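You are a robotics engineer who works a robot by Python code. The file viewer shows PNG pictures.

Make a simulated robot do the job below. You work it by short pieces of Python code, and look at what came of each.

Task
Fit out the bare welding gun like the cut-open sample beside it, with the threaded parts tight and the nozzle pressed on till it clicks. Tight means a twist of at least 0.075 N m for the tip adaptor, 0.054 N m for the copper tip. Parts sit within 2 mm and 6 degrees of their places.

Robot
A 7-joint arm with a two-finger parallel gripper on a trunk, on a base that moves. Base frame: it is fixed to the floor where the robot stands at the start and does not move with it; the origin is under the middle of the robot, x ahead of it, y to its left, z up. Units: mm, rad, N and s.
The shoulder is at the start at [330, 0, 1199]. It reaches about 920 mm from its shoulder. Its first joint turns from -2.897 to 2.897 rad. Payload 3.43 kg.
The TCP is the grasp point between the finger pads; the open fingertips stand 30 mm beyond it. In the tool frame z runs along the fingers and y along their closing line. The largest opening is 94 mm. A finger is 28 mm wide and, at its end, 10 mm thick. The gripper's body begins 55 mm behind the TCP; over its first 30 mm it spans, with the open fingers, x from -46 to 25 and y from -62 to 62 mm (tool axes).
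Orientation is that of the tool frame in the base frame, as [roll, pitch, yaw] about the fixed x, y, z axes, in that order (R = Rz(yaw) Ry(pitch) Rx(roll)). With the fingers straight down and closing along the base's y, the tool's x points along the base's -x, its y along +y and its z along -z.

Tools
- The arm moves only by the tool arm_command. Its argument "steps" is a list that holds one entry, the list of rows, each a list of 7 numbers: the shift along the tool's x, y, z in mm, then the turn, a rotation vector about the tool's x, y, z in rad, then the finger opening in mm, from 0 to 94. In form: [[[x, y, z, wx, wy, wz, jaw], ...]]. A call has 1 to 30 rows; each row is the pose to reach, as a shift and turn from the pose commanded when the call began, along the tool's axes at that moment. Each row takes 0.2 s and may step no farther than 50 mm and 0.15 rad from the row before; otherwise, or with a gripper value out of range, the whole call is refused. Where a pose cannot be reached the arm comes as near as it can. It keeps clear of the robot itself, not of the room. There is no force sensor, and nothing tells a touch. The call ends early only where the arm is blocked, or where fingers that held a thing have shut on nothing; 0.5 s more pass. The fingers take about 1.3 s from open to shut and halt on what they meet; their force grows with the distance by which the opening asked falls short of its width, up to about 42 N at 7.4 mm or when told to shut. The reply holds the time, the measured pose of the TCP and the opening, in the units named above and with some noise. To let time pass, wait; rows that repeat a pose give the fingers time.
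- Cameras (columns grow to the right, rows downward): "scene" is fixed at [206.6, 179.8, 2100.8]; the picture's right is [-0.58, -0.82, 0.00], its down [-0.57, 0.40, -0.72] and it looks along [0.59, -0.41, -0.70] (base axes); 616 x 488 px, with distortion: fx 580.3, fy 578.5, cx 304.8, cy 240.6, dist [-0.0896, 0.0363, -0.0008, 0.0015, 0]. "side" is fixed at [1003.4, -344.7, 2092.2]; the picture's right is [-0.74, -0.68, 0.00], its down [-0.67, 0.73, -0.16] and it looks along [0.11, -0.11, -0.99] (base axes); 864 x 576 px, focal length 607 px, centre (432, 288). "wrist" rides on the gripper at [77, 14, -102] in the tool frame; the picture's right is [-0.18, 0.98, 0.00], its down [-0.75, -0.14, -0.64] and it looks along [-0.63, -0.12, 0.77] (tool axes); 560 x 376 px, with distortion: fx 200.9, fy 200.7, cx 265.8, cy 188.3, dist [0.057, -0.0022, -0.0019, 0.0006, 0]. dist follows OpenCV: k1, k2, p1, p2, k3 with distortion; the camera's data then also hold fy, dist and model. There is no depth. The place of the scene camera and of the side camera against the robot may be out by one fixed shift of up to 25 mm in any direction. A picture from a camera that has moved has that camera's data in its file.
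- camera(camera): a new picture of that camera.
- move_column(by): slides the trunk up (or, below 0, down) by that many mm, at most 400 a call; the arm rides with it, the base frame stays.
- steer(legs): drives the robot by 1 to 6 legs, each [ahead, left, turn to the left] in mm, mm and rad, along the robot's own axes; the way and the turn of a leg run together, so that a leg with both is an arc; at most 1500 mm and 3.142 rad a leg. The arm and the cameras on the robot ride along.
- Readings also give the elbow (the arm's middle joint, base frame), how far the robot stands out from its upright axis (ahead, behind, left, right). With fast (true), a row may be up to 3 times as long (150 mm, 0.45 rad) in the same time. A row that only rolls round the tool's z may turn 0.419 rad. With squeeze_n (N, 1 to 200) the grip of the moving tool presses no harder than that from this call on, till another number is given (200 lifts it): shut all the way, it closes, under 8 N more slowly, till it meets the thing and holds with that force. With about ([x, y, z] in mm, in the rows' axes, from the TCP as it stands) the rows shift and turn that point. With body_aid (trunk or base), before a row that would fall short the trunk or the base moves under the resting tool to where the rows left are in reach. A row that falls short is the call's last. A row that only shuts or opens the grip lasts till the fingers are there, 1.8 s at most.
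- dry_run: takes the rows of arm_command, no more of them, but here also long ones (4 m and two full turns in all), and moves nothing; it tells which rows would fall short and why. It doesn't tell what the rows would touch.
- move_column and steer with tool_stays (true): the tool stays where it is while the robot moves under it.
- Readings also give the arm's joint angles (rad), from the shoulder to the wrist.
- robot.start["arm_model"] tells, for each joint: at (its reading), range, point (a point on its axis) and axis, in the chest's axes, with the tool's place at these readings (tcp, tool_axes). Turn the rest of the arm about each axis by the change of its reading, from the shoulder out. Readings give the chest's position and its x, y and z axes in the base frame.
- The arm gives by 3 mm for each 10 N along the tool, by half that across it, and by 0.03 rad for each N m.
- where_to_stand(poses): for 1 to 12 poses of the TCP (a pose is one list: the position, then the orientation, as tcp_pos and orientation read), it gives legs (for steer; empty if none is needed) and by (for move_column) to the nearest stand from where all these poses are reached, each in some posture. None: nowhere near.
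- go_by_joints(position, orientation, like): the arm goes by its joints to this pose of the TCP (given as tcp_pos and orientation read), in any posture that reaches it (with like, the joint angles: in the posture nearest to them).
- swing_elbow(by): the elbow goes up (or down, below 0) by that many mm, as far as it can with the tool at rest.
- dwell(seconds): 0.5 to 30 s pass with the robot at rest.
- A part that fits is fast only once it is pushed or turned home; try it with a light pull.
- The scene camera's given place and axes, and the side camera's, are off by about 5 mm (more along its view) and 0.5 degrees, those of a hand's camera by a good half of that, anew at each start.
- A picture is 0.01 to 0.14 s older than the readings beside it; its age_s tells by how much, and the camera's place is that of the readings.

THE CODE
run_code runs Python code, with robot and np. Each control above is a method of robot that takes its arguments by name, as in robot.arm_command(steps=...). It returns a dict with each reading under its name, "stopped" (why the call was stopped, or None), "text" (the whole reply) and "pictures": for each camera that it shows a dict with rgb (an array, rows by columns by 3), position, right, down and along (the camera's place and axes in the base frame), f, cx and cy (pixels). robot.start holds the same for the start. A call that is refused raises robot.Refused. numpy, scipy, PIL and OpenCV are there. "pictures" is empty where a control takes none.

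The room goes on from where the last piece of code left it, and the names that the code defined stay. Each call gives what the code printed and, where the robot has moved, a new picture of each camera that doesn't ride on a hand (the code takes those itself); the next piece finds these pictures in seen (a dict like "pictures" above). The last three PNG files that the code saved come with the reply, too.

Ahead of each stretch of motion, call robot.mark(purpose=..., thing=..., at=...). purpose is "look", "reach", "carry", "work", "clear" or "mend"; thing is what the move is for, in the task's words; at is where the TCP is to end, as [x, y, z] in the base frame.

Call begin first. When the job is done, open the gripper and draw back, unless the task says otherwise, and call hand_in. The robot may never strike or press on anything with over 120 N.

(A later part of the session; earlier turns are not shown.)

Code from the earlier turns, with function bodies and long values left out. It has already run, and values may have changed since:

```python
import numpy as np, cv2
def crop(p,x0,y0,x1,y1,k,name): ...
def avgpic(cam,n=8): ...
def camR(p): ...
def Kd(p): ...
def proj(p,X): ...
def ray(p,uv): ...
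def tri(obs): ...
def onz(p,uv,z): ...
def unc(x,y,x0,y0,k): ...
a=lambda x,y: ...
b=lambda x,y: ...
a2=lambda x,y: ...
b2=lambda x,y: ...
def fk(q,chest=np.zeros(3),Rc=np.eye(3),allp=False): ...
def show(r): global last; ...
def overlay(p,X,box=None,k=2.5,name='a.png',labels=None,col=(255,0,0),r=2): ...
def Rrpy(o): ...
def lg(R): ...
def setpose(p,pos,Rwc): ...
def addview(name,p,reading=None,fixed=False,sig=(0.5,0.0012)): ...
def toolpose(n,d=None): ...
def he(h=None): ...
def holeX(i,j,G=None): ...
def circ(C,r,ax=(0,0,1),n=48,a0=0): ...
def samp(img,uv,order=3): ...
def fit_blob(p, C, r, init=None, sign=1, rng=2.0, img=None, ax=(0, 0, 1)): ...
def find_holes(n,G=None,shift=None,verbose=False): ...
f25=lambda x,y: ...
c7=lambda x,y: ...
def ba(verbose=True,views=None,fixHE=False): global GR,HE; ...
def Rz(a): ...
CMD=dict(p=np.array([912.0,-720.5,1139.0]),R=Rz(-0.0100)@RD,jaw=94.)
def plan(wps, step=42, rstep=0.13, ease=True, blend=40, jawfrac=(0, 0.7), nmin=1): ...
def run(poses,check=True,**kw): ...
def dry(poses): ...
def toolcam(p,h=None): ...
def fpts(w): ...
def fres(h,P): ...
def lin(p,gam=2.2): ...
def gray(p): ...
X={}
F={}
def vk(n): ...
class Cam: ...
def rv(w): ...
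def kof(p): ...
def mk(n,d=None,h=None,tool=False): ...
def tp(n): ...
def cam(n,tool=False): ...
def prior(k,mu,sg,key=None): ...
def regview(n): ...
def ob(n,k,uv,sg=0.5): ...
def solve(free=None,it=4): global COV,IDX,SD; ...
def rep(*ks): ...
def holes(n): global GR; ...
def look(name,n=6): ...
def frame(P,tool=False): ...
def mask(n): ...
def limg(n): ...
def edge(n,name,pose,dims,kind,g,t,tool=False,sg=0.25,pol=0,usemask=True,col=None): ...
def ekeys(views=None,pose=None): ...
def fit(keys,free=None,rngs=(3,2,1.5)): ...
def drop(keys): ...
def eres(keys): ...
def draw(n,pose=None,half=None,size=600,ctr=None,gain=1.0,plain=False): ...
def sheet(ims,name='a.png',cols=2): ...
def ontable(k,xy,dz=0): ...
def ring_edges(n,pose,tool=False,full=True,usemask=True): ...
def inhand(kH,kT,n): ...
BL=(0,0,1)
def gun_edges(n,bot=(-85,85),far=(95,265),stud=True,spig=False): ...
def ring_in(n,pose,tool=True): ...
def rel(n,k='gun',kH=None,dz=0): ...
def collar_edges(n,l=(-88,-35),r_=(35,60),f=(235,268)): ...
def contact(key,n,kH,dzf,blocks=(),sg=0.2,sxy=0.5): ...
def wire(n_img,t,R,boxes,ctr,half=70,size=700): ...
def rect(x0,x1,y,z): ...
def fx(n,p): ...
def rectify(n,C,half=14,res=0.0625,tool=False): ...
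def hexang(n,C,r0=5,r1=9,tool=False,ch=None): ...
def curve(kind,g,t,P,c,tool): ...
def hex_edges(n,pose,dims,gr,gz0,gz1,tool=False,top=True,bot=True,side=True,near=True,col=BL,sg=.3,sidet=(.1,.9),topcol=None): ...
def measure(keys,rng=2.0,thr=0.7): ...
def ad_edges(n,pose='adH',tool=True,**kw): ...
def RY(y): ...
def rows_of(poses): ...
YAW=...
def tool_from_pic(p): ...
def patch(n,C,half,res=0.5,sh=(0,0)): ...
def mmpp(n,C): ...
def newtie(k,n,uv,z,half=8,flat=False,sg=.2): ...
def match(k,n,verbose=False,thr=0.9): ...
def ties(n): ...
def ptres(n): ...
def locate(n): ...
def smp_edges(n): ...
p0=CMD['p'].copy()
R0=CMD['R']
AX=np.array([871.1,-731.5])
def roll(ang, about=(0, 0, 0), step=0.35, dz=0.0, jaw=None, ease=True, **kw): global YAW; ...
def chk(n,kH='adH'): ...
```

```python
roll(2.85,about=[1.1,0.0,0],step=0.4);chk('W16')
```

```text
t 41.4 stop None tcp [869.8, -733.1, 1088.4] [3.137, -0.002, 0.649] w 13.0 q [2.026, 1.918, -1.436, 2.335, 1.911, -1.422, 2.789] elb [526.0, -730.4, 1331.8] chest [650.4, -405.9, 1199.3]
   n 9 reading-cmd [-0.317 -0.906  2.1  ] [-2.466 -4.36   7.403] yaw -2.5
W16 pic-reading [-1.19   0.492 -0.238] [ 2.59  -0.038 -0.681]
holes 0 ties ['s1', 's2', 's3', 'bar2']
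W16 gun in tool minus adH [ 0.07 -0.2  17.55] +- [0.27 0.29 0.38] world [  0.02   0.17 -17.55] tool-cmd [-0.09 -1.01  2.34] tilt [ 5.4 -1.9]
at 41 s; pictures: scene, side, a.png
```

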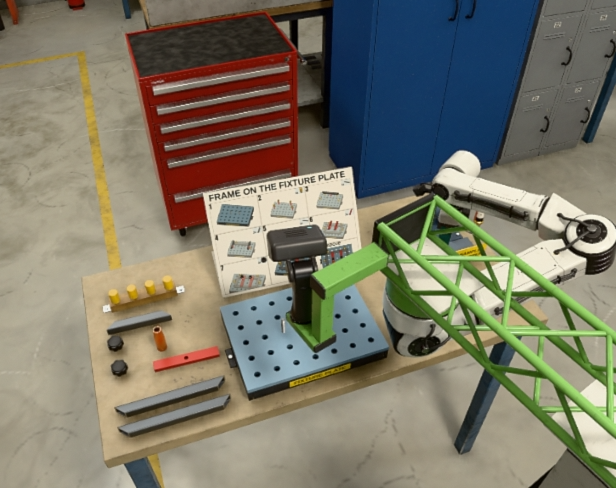

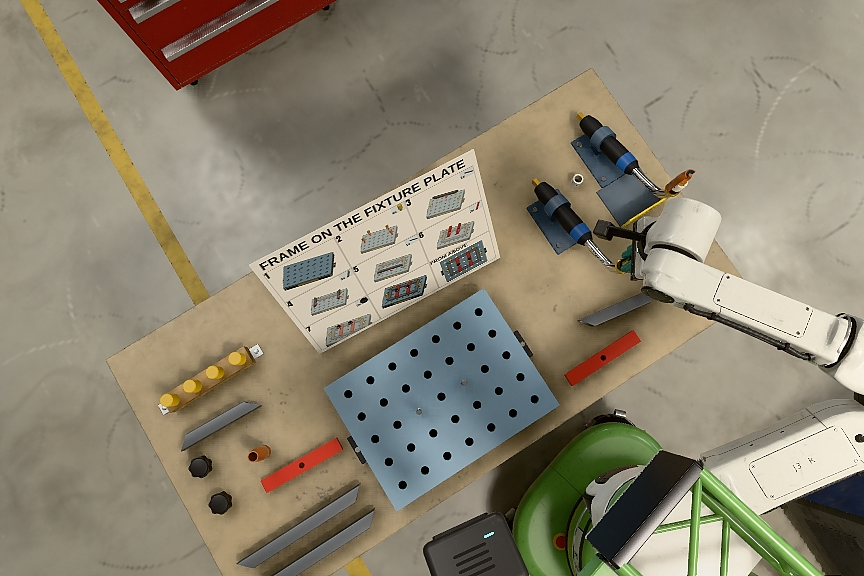

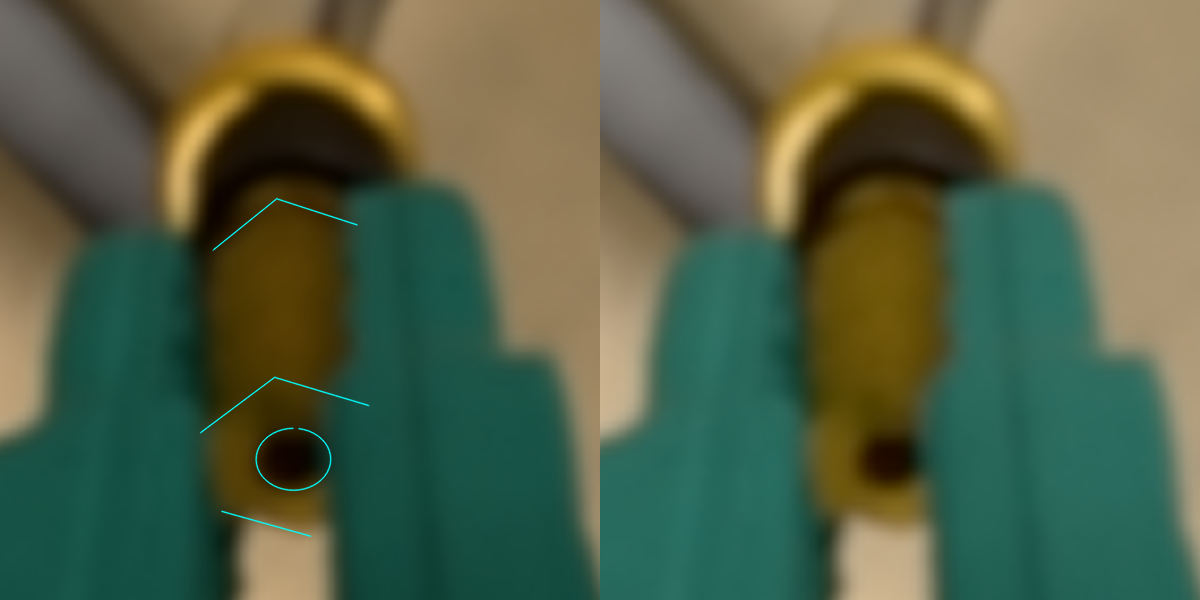

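```python
def grip(j,**kw): return run([(CMD['p'].copy(),CMD['R'],float(j))],**kw)
def windback(ang=5*np.pi/3,dz=0.):
    Rn=CMD['R']@rv([0,0,-ang]);ab=np.linalg.solve((CMD['R']-Rn)[:2,:2],AX-CMD['p'][:2])
    return roll(-ang,about=[ab[0],ab[1],0] if np.abs(ab).max()>.05 else (0,0,0),step=0.415,dz=dz)
grip(23);windback();grip(0,squeeze_n=15)
locate('W17');rel('W17','gun',None,0)
X['adH2']=X['adH'].copy();X['adH2'][:3]=[0,0,40.4]
sheet([draw('W17',half=35,ctr=(266,150),plain=True)],'b.png',1)
if abs(last['gripper_width']-13)<0.4:
    roll(5*np.pi/3,step=0.4,dz=1.8);locate('W18');rel('W18','gun',None,0)
    sheet([draw('W17',half=35,ctr=(266,150),plain=True),draw('W18',half=35,ctr=(266,150),plain=True)],'b.png')
```

```text
t 42.2 stop None tcp [871.1, -732.8, 1084.6] [-3.138, 0.0, 0.643] w 23.1 q [2.025, 1.916, -1.445, 2.335, 1.909, -1.422, 2.798] elb [528.8, -734.4, 1327.0] chest [650.6, -405.9, 1199.1]
   n 1 reading-cmd [ 0.983 -0.606 -1.7  ] [2.877 2.152 1.407] trunk [-394.0, 216.0]
t 45.5 stop None tcp [870.6, -733.7, 1087.0] [-3.142, 0.003, -0.403] w 23.1 q [1.981, 1.641, -1.295, 2.339, 1.815, -1.721, -2.363] elb [532.1, -756.7, 1230.7] chest [650.5, -405.9, 1199.3]
   n 14 reading-cmd [-0.5 -2.2  0.7] [0.806 2.918 2.606] yaw 2.736
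t 47.2 stop None tcp [870.5, -732.4, 1084.9] [-3.14, 0.004, -0.41] w 13.7 q [1.981, 1.639, -1.295, 2.339, 1.815, -1.721, -2.356] elb [532.1, -756.7, 1230.7] chest [650.5, -405.9, 1199.3]
   n 1 reading-cmd [-0.6 -0.9 -1.4] [ 3.048  3.04  -4.398] trunk [-394.0, 216.0]
W17 pic-reading [-0.019 -0.523 -0.008] [-0.287 -3.229  1.017]
holes 22 ties ['s1', 's2', 's4', 's5', 'tc1', 'bar2c', 'tab bolt']
W17 gun in tool minus None [ 0.68 -0.38 57.57] +- [0.14 0.13 0.15] world [  0.75   0.19 -57.57] tool-cmd [-0.6  -1.33 -0.52] tilt [-0.5  1.9]
at 47 s; pictures: scene, side, b.png
```

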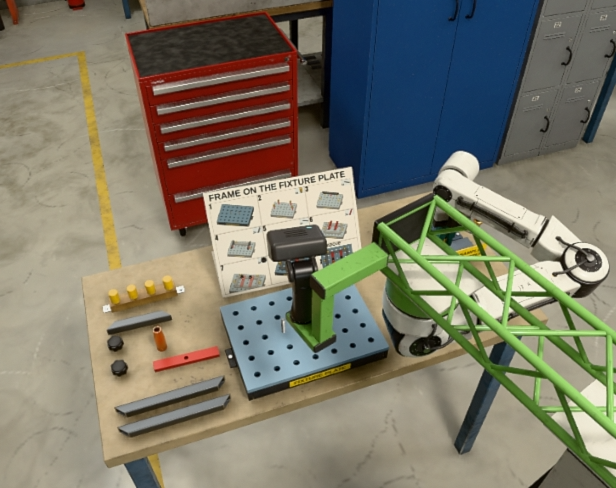

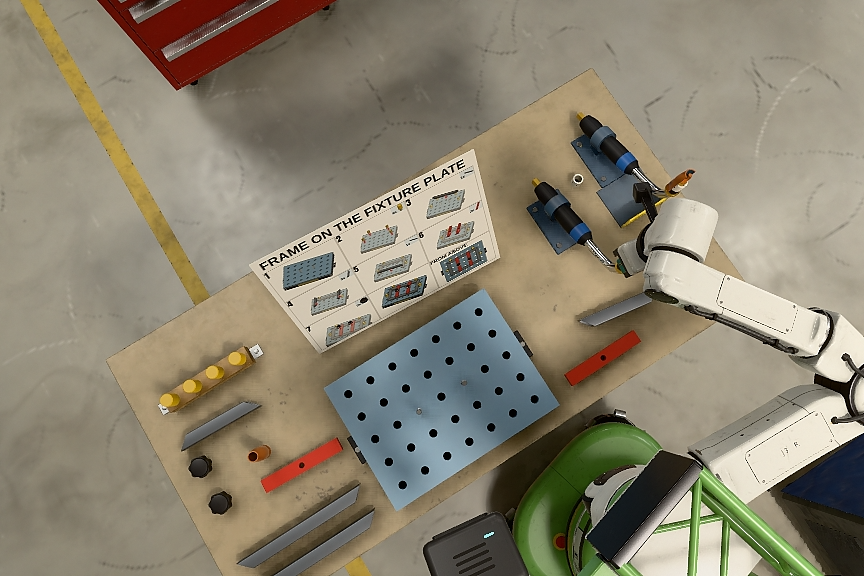

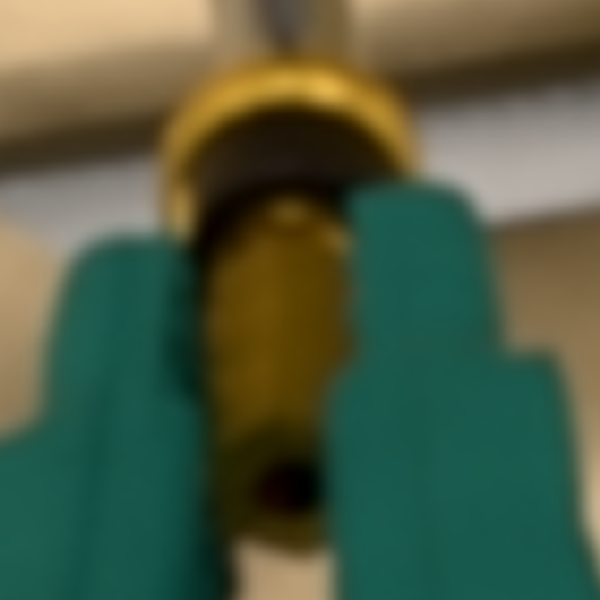

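```python
roll(5.3,step=0.4,dz=1.8);locate('W18');rel('W18','gun',None,0)
sheet([draw('W17',half=35,ctr=(266,155),plain=True,gain=1.4),draw('W18',half=35,ctr=(266,155),plain=True,gain=1.4)],'b.png')
```

```text
t 50.5 stop None tcp [871.2, -733.5, 1083.9] [3.141, 0.004, 0.572] w 13.7 q [2.019, 1.918, -1.45, 2.337, 1.902, -1.417, 2.873] elb [528.0, -735.2, 1327.5] chest [650.4, -406.0, 1199.1]
   n 15 reading-cmd [ 0.1 -2.  -0.6] [-2.672  3.035 -5.579] yaw -2.564
W18 pic-reading [-1.273  2.069  0.659] [ 1.33  -2.49  -1.278]
holes 0 ties ['s1', 's2', 's3', 's4', 'tc1', 'bar2', 'bar2c']
W18 gun in tool minus None [ 0.42  0.01 56.28] +- [0.22 0.24 0.32] world [  0.28   0.07 -56.28] tool-cmd [-0.13 -1.2  -0.01] tilt [-1.4 -2.8]
at 51 s; pictures: scene, side, b.png
```

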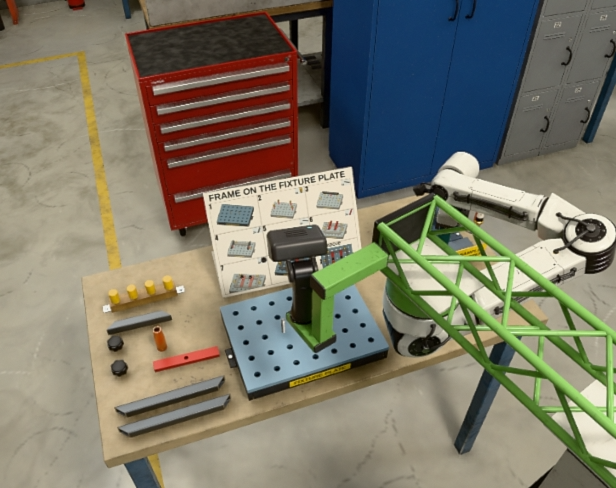

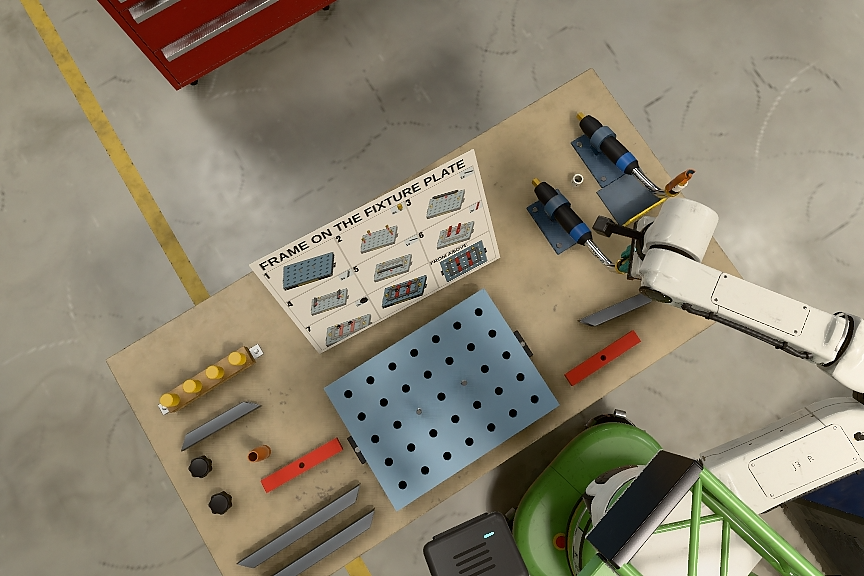

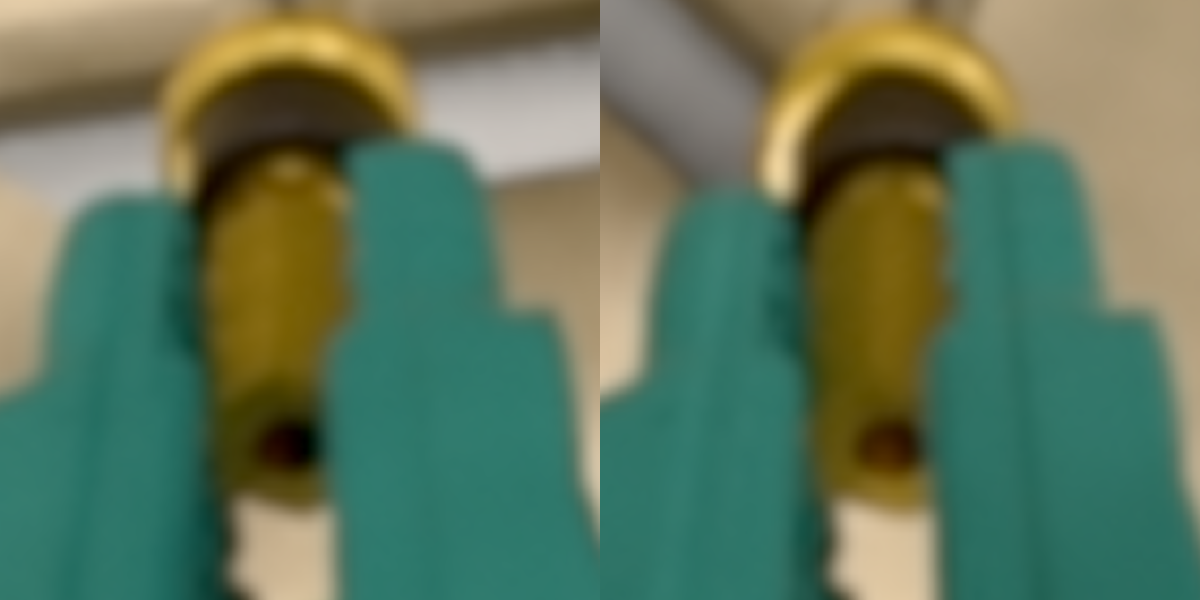

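```python
grip(23);windback(5.3);grip(0,squeeze_n=18);w0_=last['gripper_width']
locate('W19');rel('W19','gun',None,0)
roll(2.6,step=0.4,dz=0.7);locate('W20');rel('W20','gun',None,0)
sheet([draw(n,half=35,ctr=(266,155),plain=True,gain=1.4) for n in('W19','W20')],'b.png')
```

```text
t 51.3 stop None tcp [871.2, -732.1, 1084.2] [-3.142, 0.005, 0.577] w 23.8 q [2.019, 1.916, -1.454, 2.337, 1.901, -1.417, 2.868] elb [530.6, -733.1, 1329.0] chest [650.6, -405.9, 1199.0]
   n 1 reading-cmd [ 0.1 -0.6 -0.3] [-3.07   3.967 -0.579] trunk [-394.0, 216.0]
t 54.5 stop None tcp [870.3, -732.3, 1085.3] [3.14, 0.002, -0.401] w 23.8 q [1.983, 1.648, -1.306, 2.342, 1.813, -1.709, -2.363] elb [532.9, -759.5, 1234.1] chest [650.5, -405.9, 1199.8]
   n 14 reading-cmd [-0.8 -0.8  0.8] [-0.68   2.465  4.606] yaw 2.736
t 55.9 stop None tcp [870.6, -732.4, 1085.4] [3.14, 0.004, -0.401] w 13.3 q [1.981, 1.648, -1.304, 2.34, 1.813, -1.71, -2.363] elb [532.9, -760.3, 1236.9] chest [650.5, -405.9, 1199.7]
   n 1 reading-cmd [-0.5 -0.9  0.9] [0.105 4.304 4.608] trunk [-394.0, 216.0]
W19 pic-reading [-0.163  1.495 -1.147] [-0.446 -2.939  0.639]
holes 22 ties ['s1', 's2', 's4', 's5', 'bar2c', 'tab bolt']
W19 gun in tool minus None [ 0.42 -0.45 56.84] +- [0.14 0.13 0.16] world [  0.44   0.17 -56.84] tool-cmd [-0.29 -1.3   0.55] tilt [-2.1 -1.4]
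t 58.0 stop None tcp [870.8, -732.4, 1084.9] [3.14, 0.004, -3.009] w 13.3 q [2.021, 1.892, -1.438, 2.339, 1.894, -1.438, 0.176] elb [526.9, -734.7, 1320.5] chest [650.5, -405.9, 1199.3]
   n 8 reading-cmd [-0.3 -0.9  1.1] [ 2.114 -3.751 -3.392] yaw 0.136
W20 pic-reading [ 0.85   0.361 -0.923] [-2.154  1.266 -0.095]
holes 15 ties ['s1', 's3', 's4', 's5']
W20 gun in tool minus None [ 0.22 -0.14 56.21] +- [0.15 0.14 0.19] world [ -0.02  -0.18 -56.21] tool-cmd [ 0.17 -0.96  0.62] tilt [ 3.2 -0.1]
at 58 s; pictures: scene, side, b.png
```

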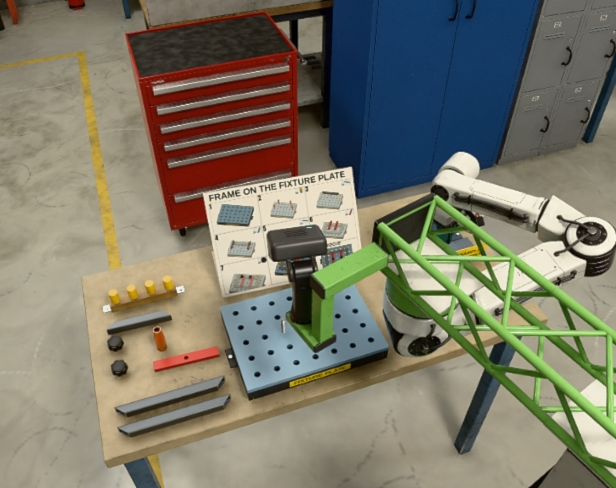

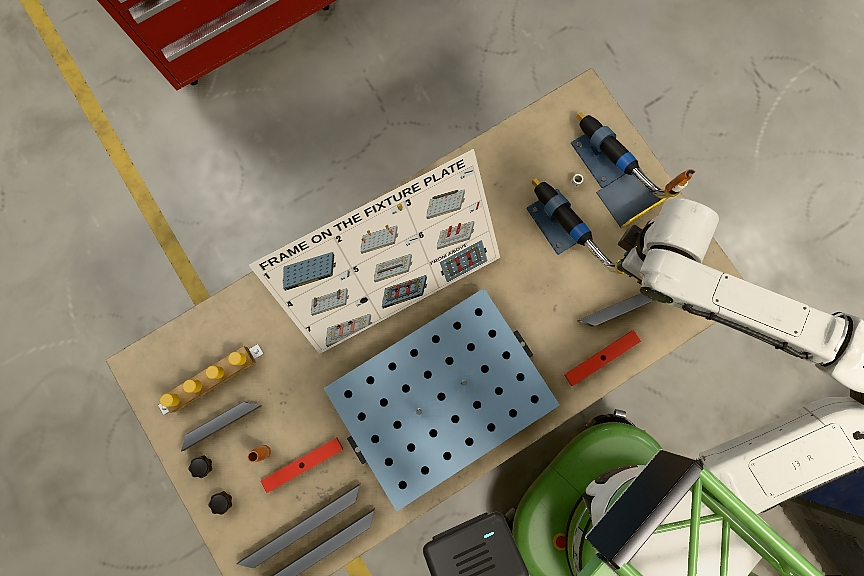

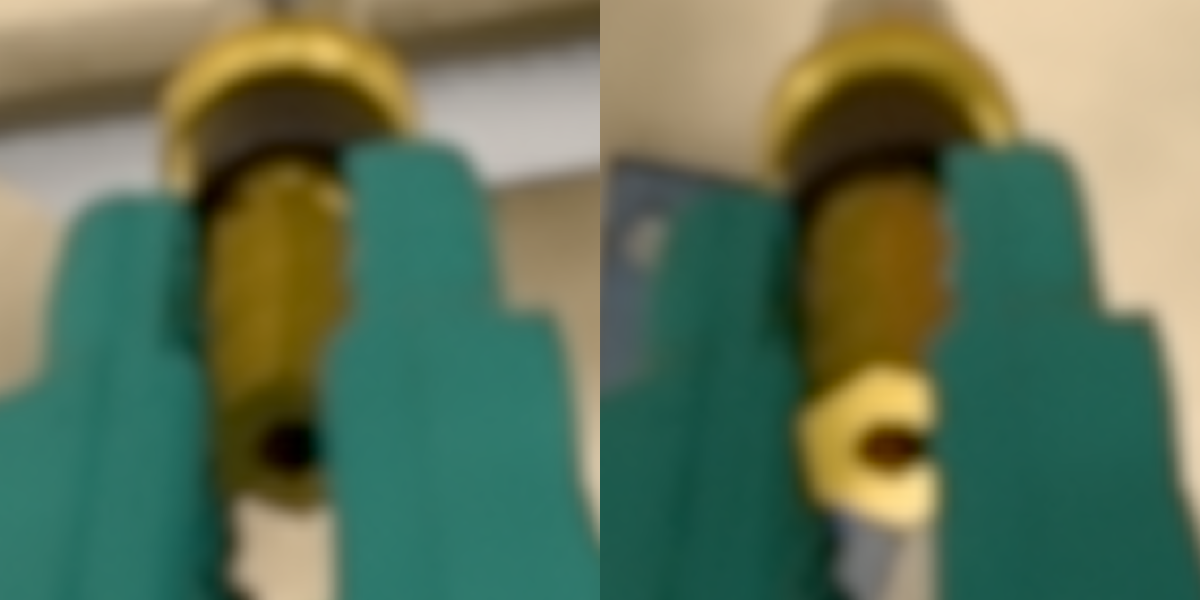

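```python
def ongun(k,z,ang,base='gun',sxy=.1):
    X[k]=np.r_[X[base][:2],X[base][2]+z,0,0,ang];F[('on',k)]=([k,base],lambda P,G:np.r_[(P[:2]-G[:2])/sxy,P[3:5]/1.,(P[5]-ang)/30,(P[2]-G[2]-z)/10],False)
def adtop(n,z=15.7):
    k='ad@'+n;ongun(k,z,(np.degrees(YAW)+90)%60);hex_edges(n,k,'adD',lambda D:D[0],lambda D:0,lambda D:D[1],bot=False,side=False,topcol=(-1,-1,1));edge(n,'hole',k,'adD','arc',lambda D:(D[2],D[1]),(0,352),col=(1,1,0),sg=.35)
    fit(ekeys([n],k),free=[k]);print(k,'top above collar',(X[k][2]-X['gun'][2]+X['adD'][1]).round(2),'hex az',X[k][5].round(1),'rel to tool',((X[k][5]-np.degrees(YAW)-90+30)%60-30).round(1),SD[k].round(2));return k
k=adtop('W20')
ims=[draw('W20',k)]
best=None
for a0 in range(0,60,15):
    ongun('adS',14.3,a0,'smp');drop(ekeys(pose='adS'))
    for n in['W1','W6','W11']:
        hex_edges(n,'adS','adD',lambda D:D[0],lambda D:0,lambda D:D[1],bot=False,side=False)
ongun('adS',14.3,15,'smp')
ims+=[draw(n,'adS',half=28) for n in['W1','W6','W11']];sheet(ims)
```

```text
ad@W20 top above collar 46.77 hex az 31.6 rel to tool -6.2 [0.1  0.09 0.25 1.   0.99 8.19]
at 58 s; pictures: a.png
```

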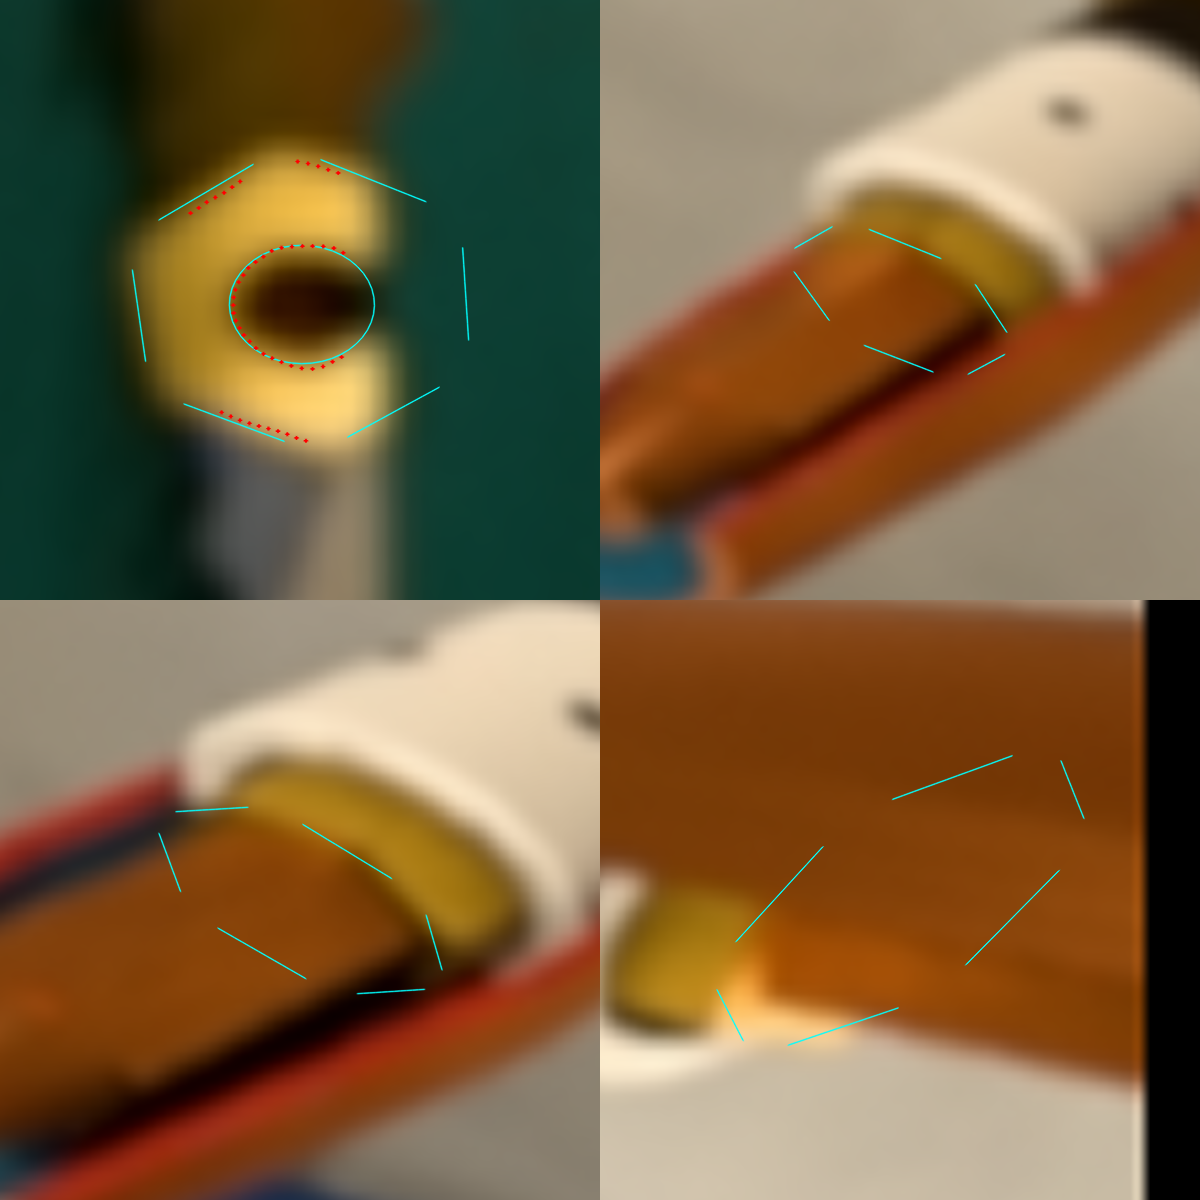

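```python
drop(ekeys(pose='adS'))
roll(2.7,step=0.4,dz=0.65);locate('W21');rel('W21','gun',None,0);vs=['W21']
if abs(last['gripper_width']-13.3)<0.15:
    grip(23);windback(5*np.pi/3);grip(0,squeeze_n=20);locate('W22');rel('W22','gun',None,0)
    roll(2.35,step=0.4,dz=0.55);locate('W23');rel('W23','gun',None,0);adtop('W23',15);vs+=['W22','W23']
sheet([draw(n,half=35,ctr=(266,155),plain=True,gain=1.4) for n in vs]+[draw(vs[-1],half=16,ctr=(266,172))],'b.png')
```

```text
t 60.0 stop None tcp [871.9, -733.2, 1084.8] [-3.138, 0.002, 0.575] w 13.3 q [2.019, 1.951, -1.471, 2.334, 1.918, -1.382, 2.855] elb [531.3, -729.1, 1340.6] chest [650.4, -405.8, 1199.4]
   n 8 reading-cmd [ 0.8  -1.7   1.65] [ 1.923  3.635 -2.584] yaw -2.564
W21 pic-reading [-0.832  0.657 -0.651] [ 0.246 -0.468 -0.623]
holes 0 ties ['s1', 's2', 's3', 's4', 'tc1', 'bar2', 'bar2c']
W21 gun in tool minus None [ 0.28 -0.31 56.04] +- [0.22 0.24 0.32] world [ -0.12   0.51 -56.03] tool-cmd [ 0.27 -1.64  1.09] tilt [-3.3  1.7]
t 61.0 stop None tcp [871.8, -733.9, 1083.0] [-3.137, 0.003, 0.581] w 23.2 q [2.019, 1.95, -1.475, 2.335, 1.915, -1.382, 2.852] elb [531.4, -731.8, 1336.4] chest [650.5, -405.9, 1199.4]
   n 1 reading-cmd [ 0.7  -2.4  -0.15] [2.201 5.025 3.413] trunk [-394.0, 216.0]
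t 64.2 stop None tcp [869.6, -733.9, 1083.8] [3.141, 0.002, -0.467] w 23.2 q [1.986, 1.653, -1.311, 2.342, 1.812, -1.7, -2.3] elb [527.3, -756.4, 1238.7] chest [650.6, -406.0, 1199.1]
   n 14 reading-cmd [-1.5  -2.4   0.65] [0.374 2.052 2.618] yaw 2.672
t 65.6 stop None tcp [870.1, -733.5, 1084.3] [-3.141, 0.004, -0.466] w 13.3 q [1.984, 1.651, -1.309, 2.34, 1.815, -1.702, -2.302] elb [531.7, -760.2, 1241.5] chest [650.6, -405.7, 1199.1]
   n 1 reading-cmd [-1.   -2.    1.15] [2.333 3.303 3.616] trunk [-394.0, 216.0]
W22 pic-reading [-0.073  2.439 -0.823] [-0.735 -2.981 -0.594]
holes 23 ties ['s1', 's2', 's4', 's5', 'tab bolt']
W22 gun in tool minus None [ 0.71 -0.37 55.3 ] +- [0.13 0.13 0.15] world [  0.76   0.09 -55.3 ] tool-cmd [-0.61 -1.22  0.35] tilt [-0.7  1.3]
t 67.4 stop None tcp [871.4, -733.1, 1081.8] [3.138, 0.003, -2.815] w 13.3 q [2.019, 1.887, -1.44, 2.337, 1.892, -1.44, -0.017] elb [531.2, -737.2, 1318.6] chest [650.6, -405.8, 1199.3]
   n 7 reading-cmd [ 0.3 -1.6 -0.8] [ 4.361 -1.699  4.623] yaw 0.322
W23 pic-reading [-0.148  1.032  1.481] [-1.238  0.822 -0.015]
holes 21 ties ['s1', 's3', 's4', 's5']
W23 gun in tool minus None [ 0.59 -0.18 54.71] +- [0.13 0.14 0.17] world [ -0.39  -0.17 -54.72] tool-cmd [ 0.54 -0.97  0.32] tilt [1.9 3.5]
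ad@W23 top above collar 46.08 hex az 45.5 rel to tool -2.9 [0.1  0.09 0.24 1.   0.99 6.95]
at 67 s; pictures: scene, side, b.png
```

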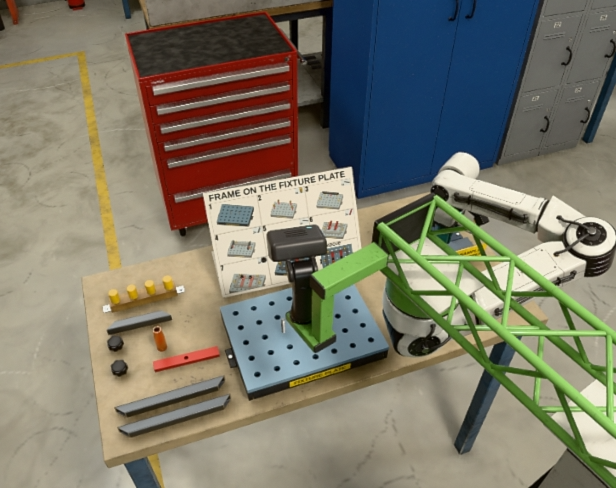

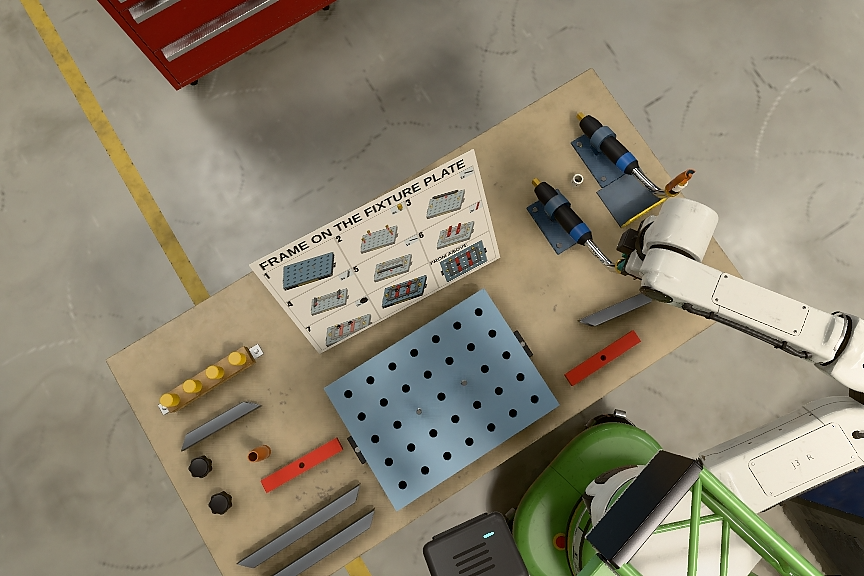

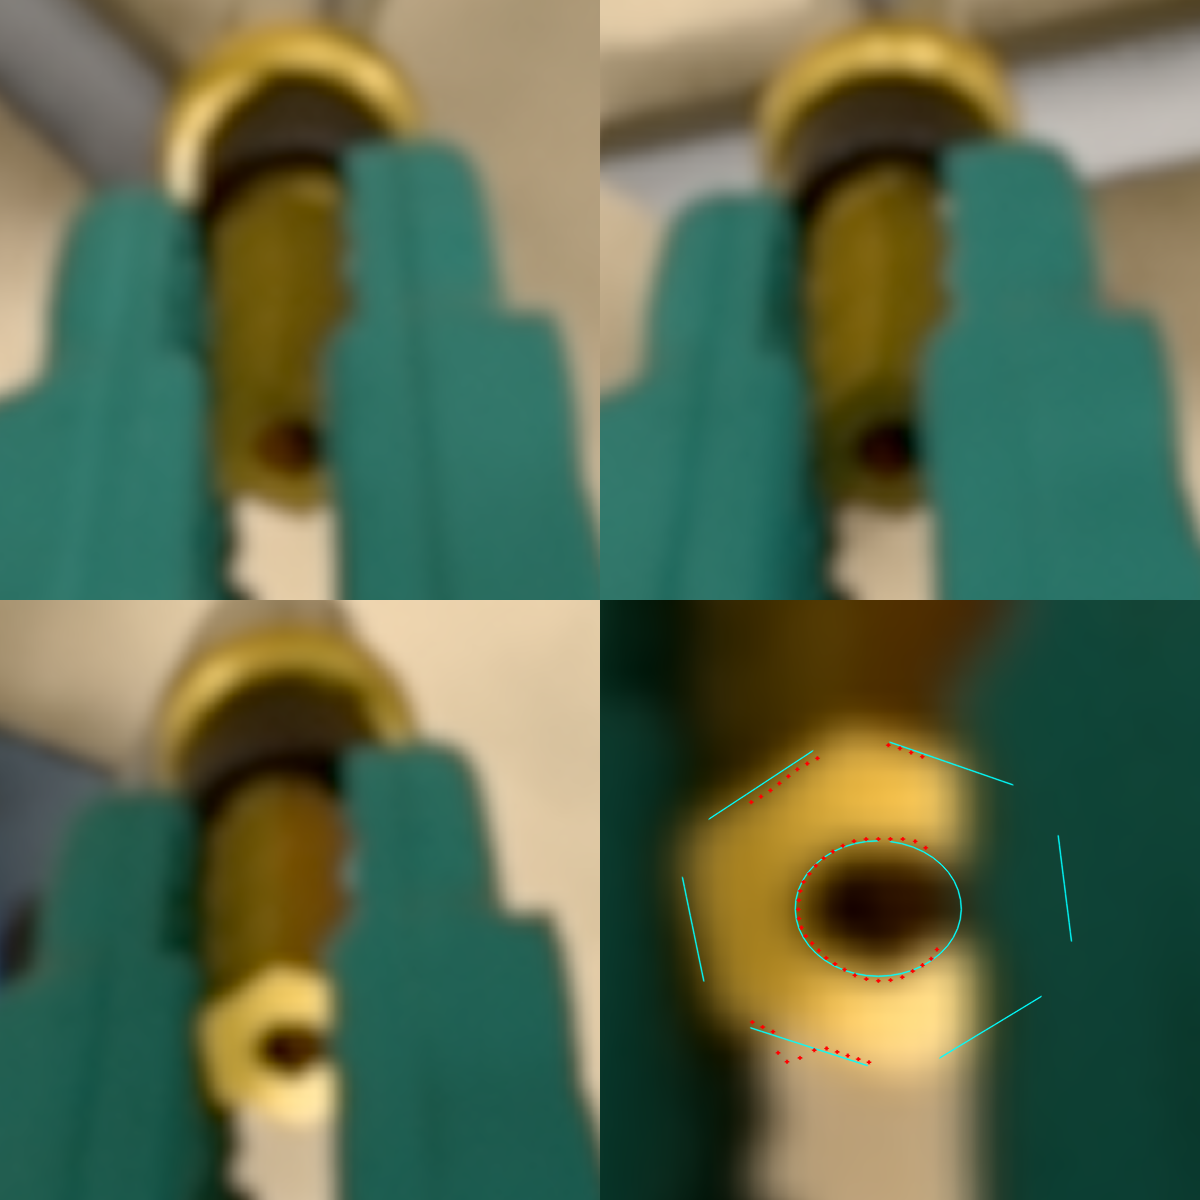

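```python
roll(1.4,step=0.3,dz=0.3);locate('W24');rel('W24','gun',None,0);adtop('W24',15)
sheet([draw('W24',half=35,ctr=(266,155),plain=True,gain=1.4),draw('W24',half=16,ctr=(266,172),gain=1.4)],'b.png')
```

```text
t 69.1 stop None tcp [871.2, -733.6, 1081.5] [3.138, 0.0, 2.064] w 13.3 q [2.019, 1.873, -1.433, 2.34, 1.881, -1.454, 1.391] elb [525.2, -739.4, 1312.6] chest [650.5, -406.0, 1199.4]
   n 6 reading-cmd [ 0.1 -2.1 -0.8] [ 1.7   -3.165  0.432] yaw -1.078
W24 pic-reading [-1.805 -0.404  1.64 ] [-0.857  2.116  2.491]
holes 0 ties ['s1', 's2', 's5', 'tc0', 'tc1']
W24 gun in tool minus None [ 0.74  0.08 54.09] +- [0.25 0.28 0.39] world [ -0.09   0.79 -54.09] tool-cmd [ 0.24 -1.93 -0.01] tilt [3.6 1.9]
ad@W24 top above collar 46.03 hex az 25.3 rel to tool -2.9 [ 0.1   0.1   0.31  1.    1.   10.31]
at 69 s; pictures: scene, side, b.png
```

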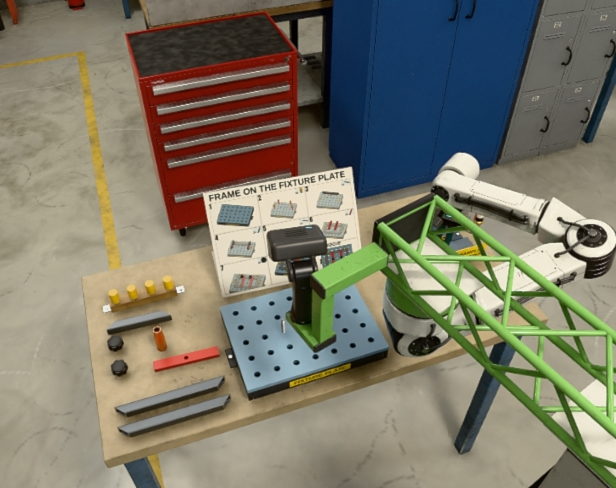

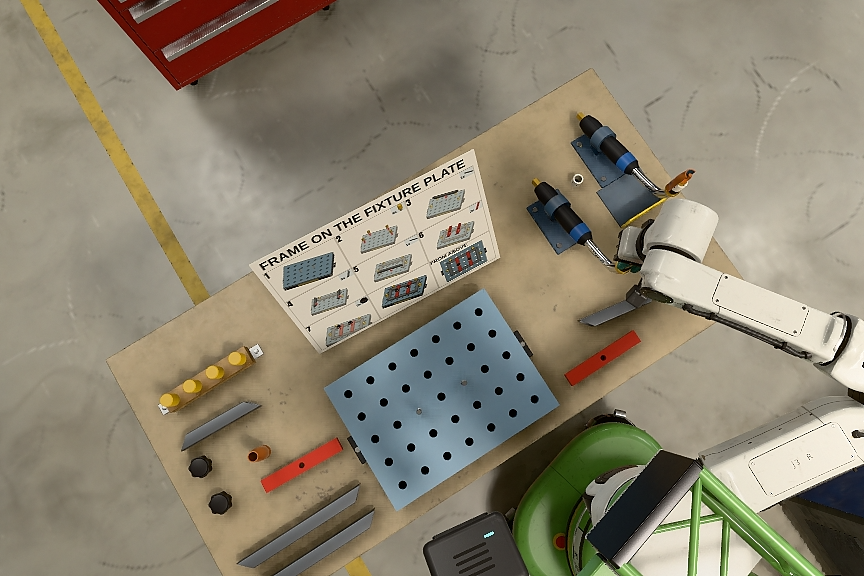

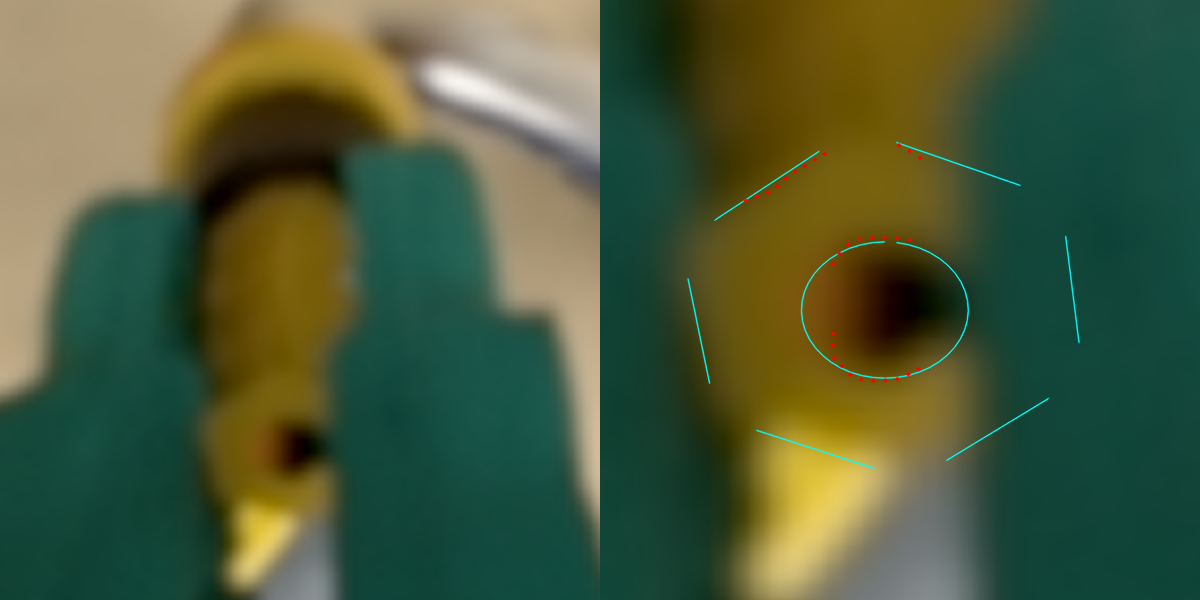

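```python
roll(1.45,step=0.4,dz=0.3);locate('W25');rel('W25','gun',None,0);vs=['W25']
if abs(last['gripper_width']-13.3)<0.15:
    grip(23);windback(5*np.pi/3);grip(0,squeeze_n=20);locate('W26');rel('W26','gun',None,0)
    roll(2.38,step=0.4,dz=0.45);locate('W27');rel('W27','gun',None,0);adtop('W27',15);vs+=['W26','W27']
drop(ekeys(['W15'],'adH'));y_=YAW;YAW=0.35;adtop('W15',18.3);YAW=y_
sheet([draw(n,half=35,ctr=(266,155),plain=True,gain=1.4) for n in vs]+[draw(vs[-1],half=16,ctr=(266,172))],'b.png')
```

```text
t 70.5 stop None tcp [870.1, -733.4, 1081.7] [-3.142, -0.002, 0.612] w 13.3 q [2.021, 1.916, -1.459, 2.339, 1.899, -1.408, 2.829] elb [529.1, -735.0, 1326.5] chest [650.5, -405.9, 1199.7]
   n 5 reading-cmd [-1.  -1.9 -0.3] [ 0.817 -1.87  -1.569] yaw -2.528
W25 pic-reading [-0.813  1.598  1.005] [ 0.248 -0.061  1.355]
holes 0 ties ['s1', 's2', 's3', 's4', 'tc1', 'bar2', 'bar2c']
W25 gun in tool minus None [ 0.55  0.26 53.99] +- [0.22 0.25 0.33] world [  0.76   0.13 -53.98] tool-cmd [-0.61 -1.26  0.19] tilt [2.9 0.4]
t 71.5 stop None tcp [870.2, -733.5, 1081.4] [-3.142, -0.002, 0.612] w 23.2 q [2.021, 1.916, -1.459, 2.339, 1.897, -1.408, 2.829] elb [529.1, -735.0, 1326.5] chest [650.5, -405.9, 1199.7]
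   n 1 reading-cmd [-0.9 -2.  -0.6] [ 0.817 -1.87  -1.569] trunk [-394.0, 216.0]
t 74.8 stop None tcp [870.5, -733.9, 1082.2] [3.138, 0.003, -0.432] w 23.2 q [1.986, 1.66, -1.319, 2.34, 1.81, -1.691, -2.339] elb [531.0, -758.5, 1239.6] chest [650.5, -405.9, 1199.0]
   n 14 reading-cmd [-0.6 -2.4  0.2] [-2.003  4.23   1.635] yaw 2.708
t 76.2 stop None tcp [871.1, -732.8, 1081.5] [-3.141, 0.005, -0.43] w 13.1 q [1.986, 1.656, -1.318, 2.342, 1.813, -1.693, -2.34] elb [532.8, -757.4, 1240.1] chest [650.6, -405.7, 1199.0]
   n 1 reading-cmd [ 0.  -1.3 -0.5] [2.631 4.293 3.628] trunk [-394.0, 216.0]
W26 pic-reading [-0.866  1.25   1.404] [-1.429 -1.674  0.438]
holes 22 ties ['s1', 's2', 's4', 's5', 'tab bolt']
W26 gun in tool minus None [ 0.57 -0.31 53.91] +- [0.14 0.13 0.15] world [  0.55   0.11 -53.91] tool-cmd [-0.4  -1.25  0.12] tilt [-1.9  1.3]
t 78.0 stop None tcp [871.3, -732.4, 1081.6] [3.139, 0.004, -2.811] w 13.1 q [2.018, 1.888, -1.449, 2.337, 1.888, -1.435, -0.023] elb [528.7, -737.0, 1320.1] chest [650.2, -406.0, 1199.3]
   n 7 reading-cmd [ 0.2  -0.9   0.05] [ 3.747 -2.947  2.635] yaw 0.328
W27 pic-reading [ 0.262 -1.271 -0.369] [ 0.628  1.626 -0.586]
holes 21 ties ['s1', 's3', 's4', 's5']
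W27 gun in tool minus None [ 0.39 -0.21 53.27] +- [0.13 0.14 0.17] world [ -0.23  -0.11 -53.27] tool-cmd [ 0.38 -1.02 -0.07] tilt [1.3 3.9]
ad@W27 top above collar 44.84 hex az 46.1 rel to tool -2.7 [0.1  0.09 0.24 1.   0.99 7.16]
ad@W15 top above collar 48.99 hex az 51.9 rel to tool 1.8 [0.1  0.09 0.25 1.   0.99 6.94]
at 78 s; pictures: scene, side, b.png
```

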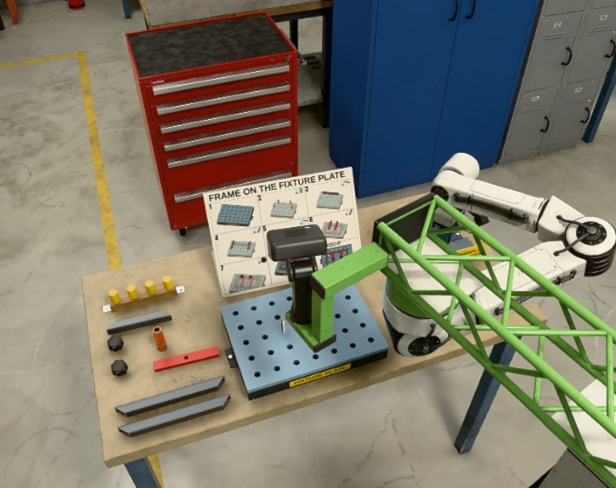

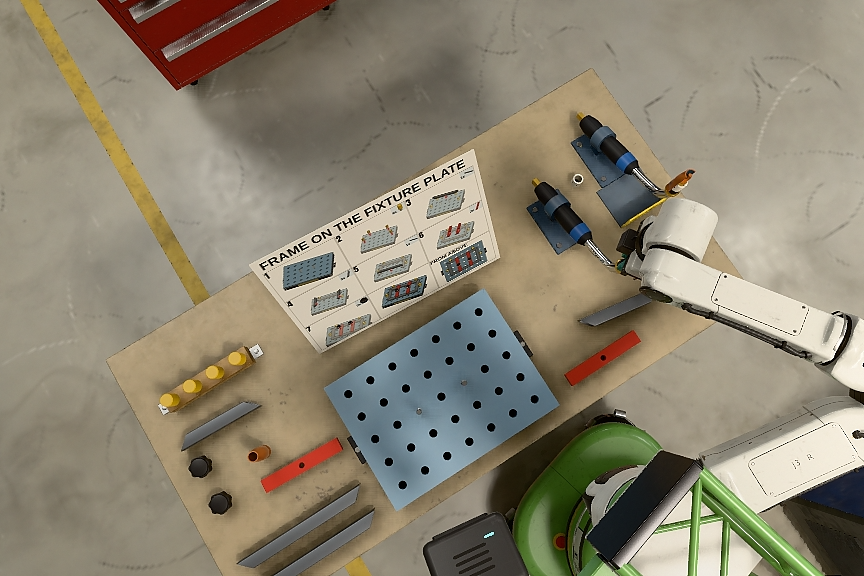

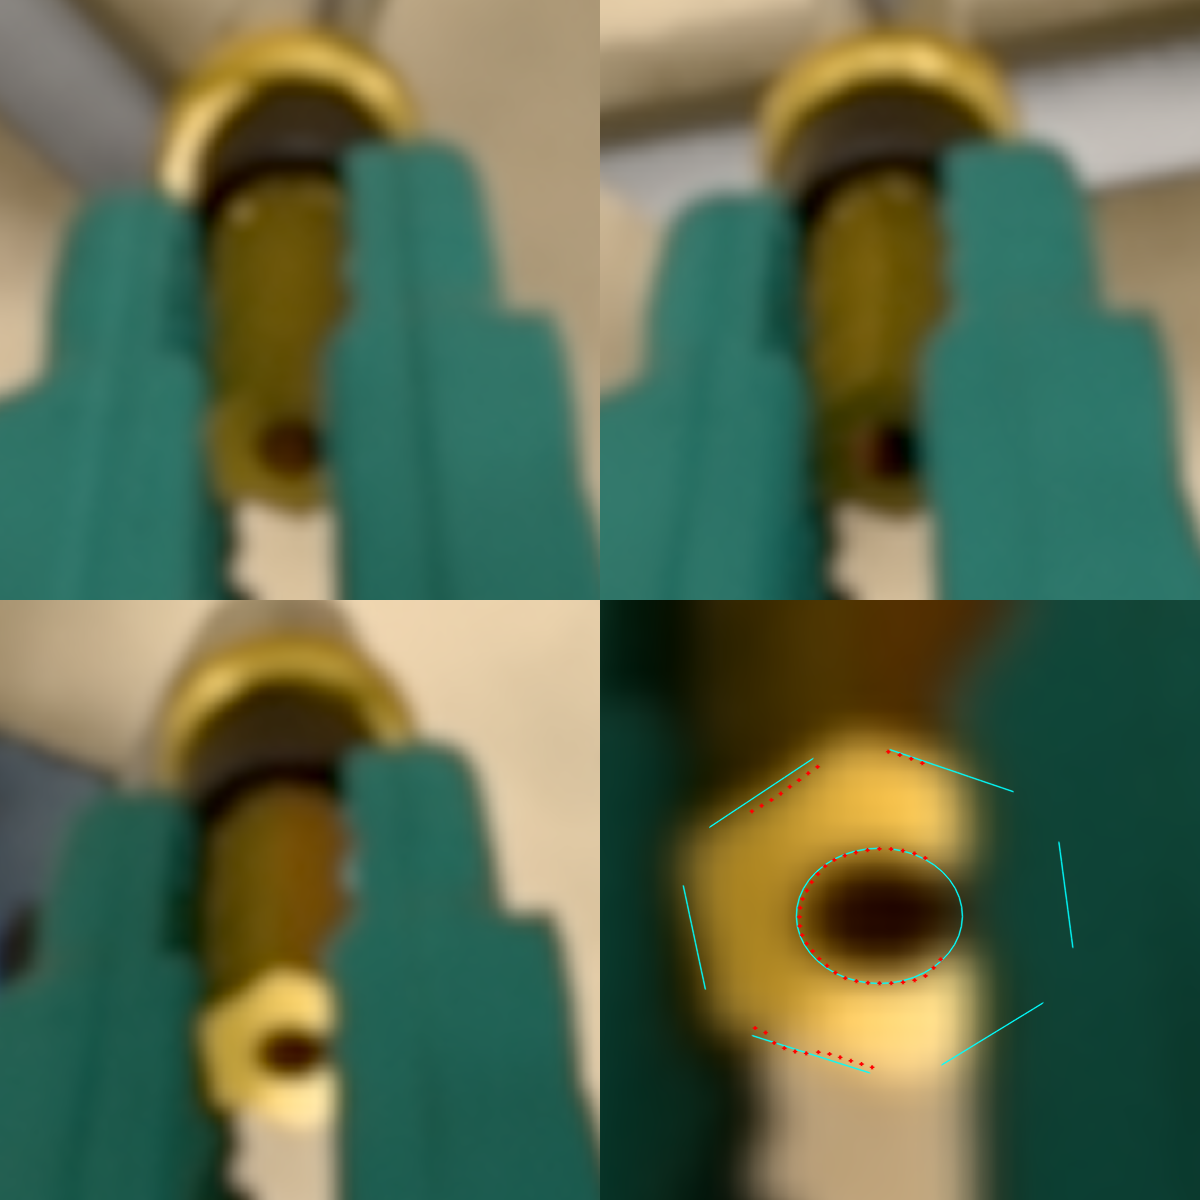

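```python
roll(1.45,step=0.3,dz=0.2);locate('W28');rel('W28','gun',None,0);adtop('W28',14)
sheet([draw('W28',half=35,ctr=(266,155),plain=True,gain=1.4),draw('W28',half=16,ctr=(266,172),gain=1.4)],'b.png')
```

```text
t 79.7 stop None tcp [870.4, -733.5, 1081.9] [3.139, 0.001, 2.019] w 13.3 q [2.021, 1.88, -1.442, 2.342, 1.881, -1.445, 1.435] elb [527.0, -740.5, 1317.2] chest [650.7, -407.4, 1197.6]
   n 6 reading-cmd [-0.7  -2.    0.55] [ 0.223 -2.77  -0.555] yaw -1.122
W28 pic-reading [ 0.379  1.022 -0.136] [3.021 1.12  0.553]
holes 0 ties ['s1', 's2', 's5', 'tc0', 'tc1']
W28 gun in tool minus None [-0.38  0.16 53.28] +- [0.25 0.27 0.38] world [  0.45  -0.14 -53.28] tool-cmd [-0.3  -1.    0.13] tilt [2.6 2.6]
ad@W28 top above collar 45.31 hex az 34.5 rel to tool 8.8 [ 0.09  0.1   0.32  0.99  1.   15.76]
at 80 s; pictures: scene, side, b.png
```

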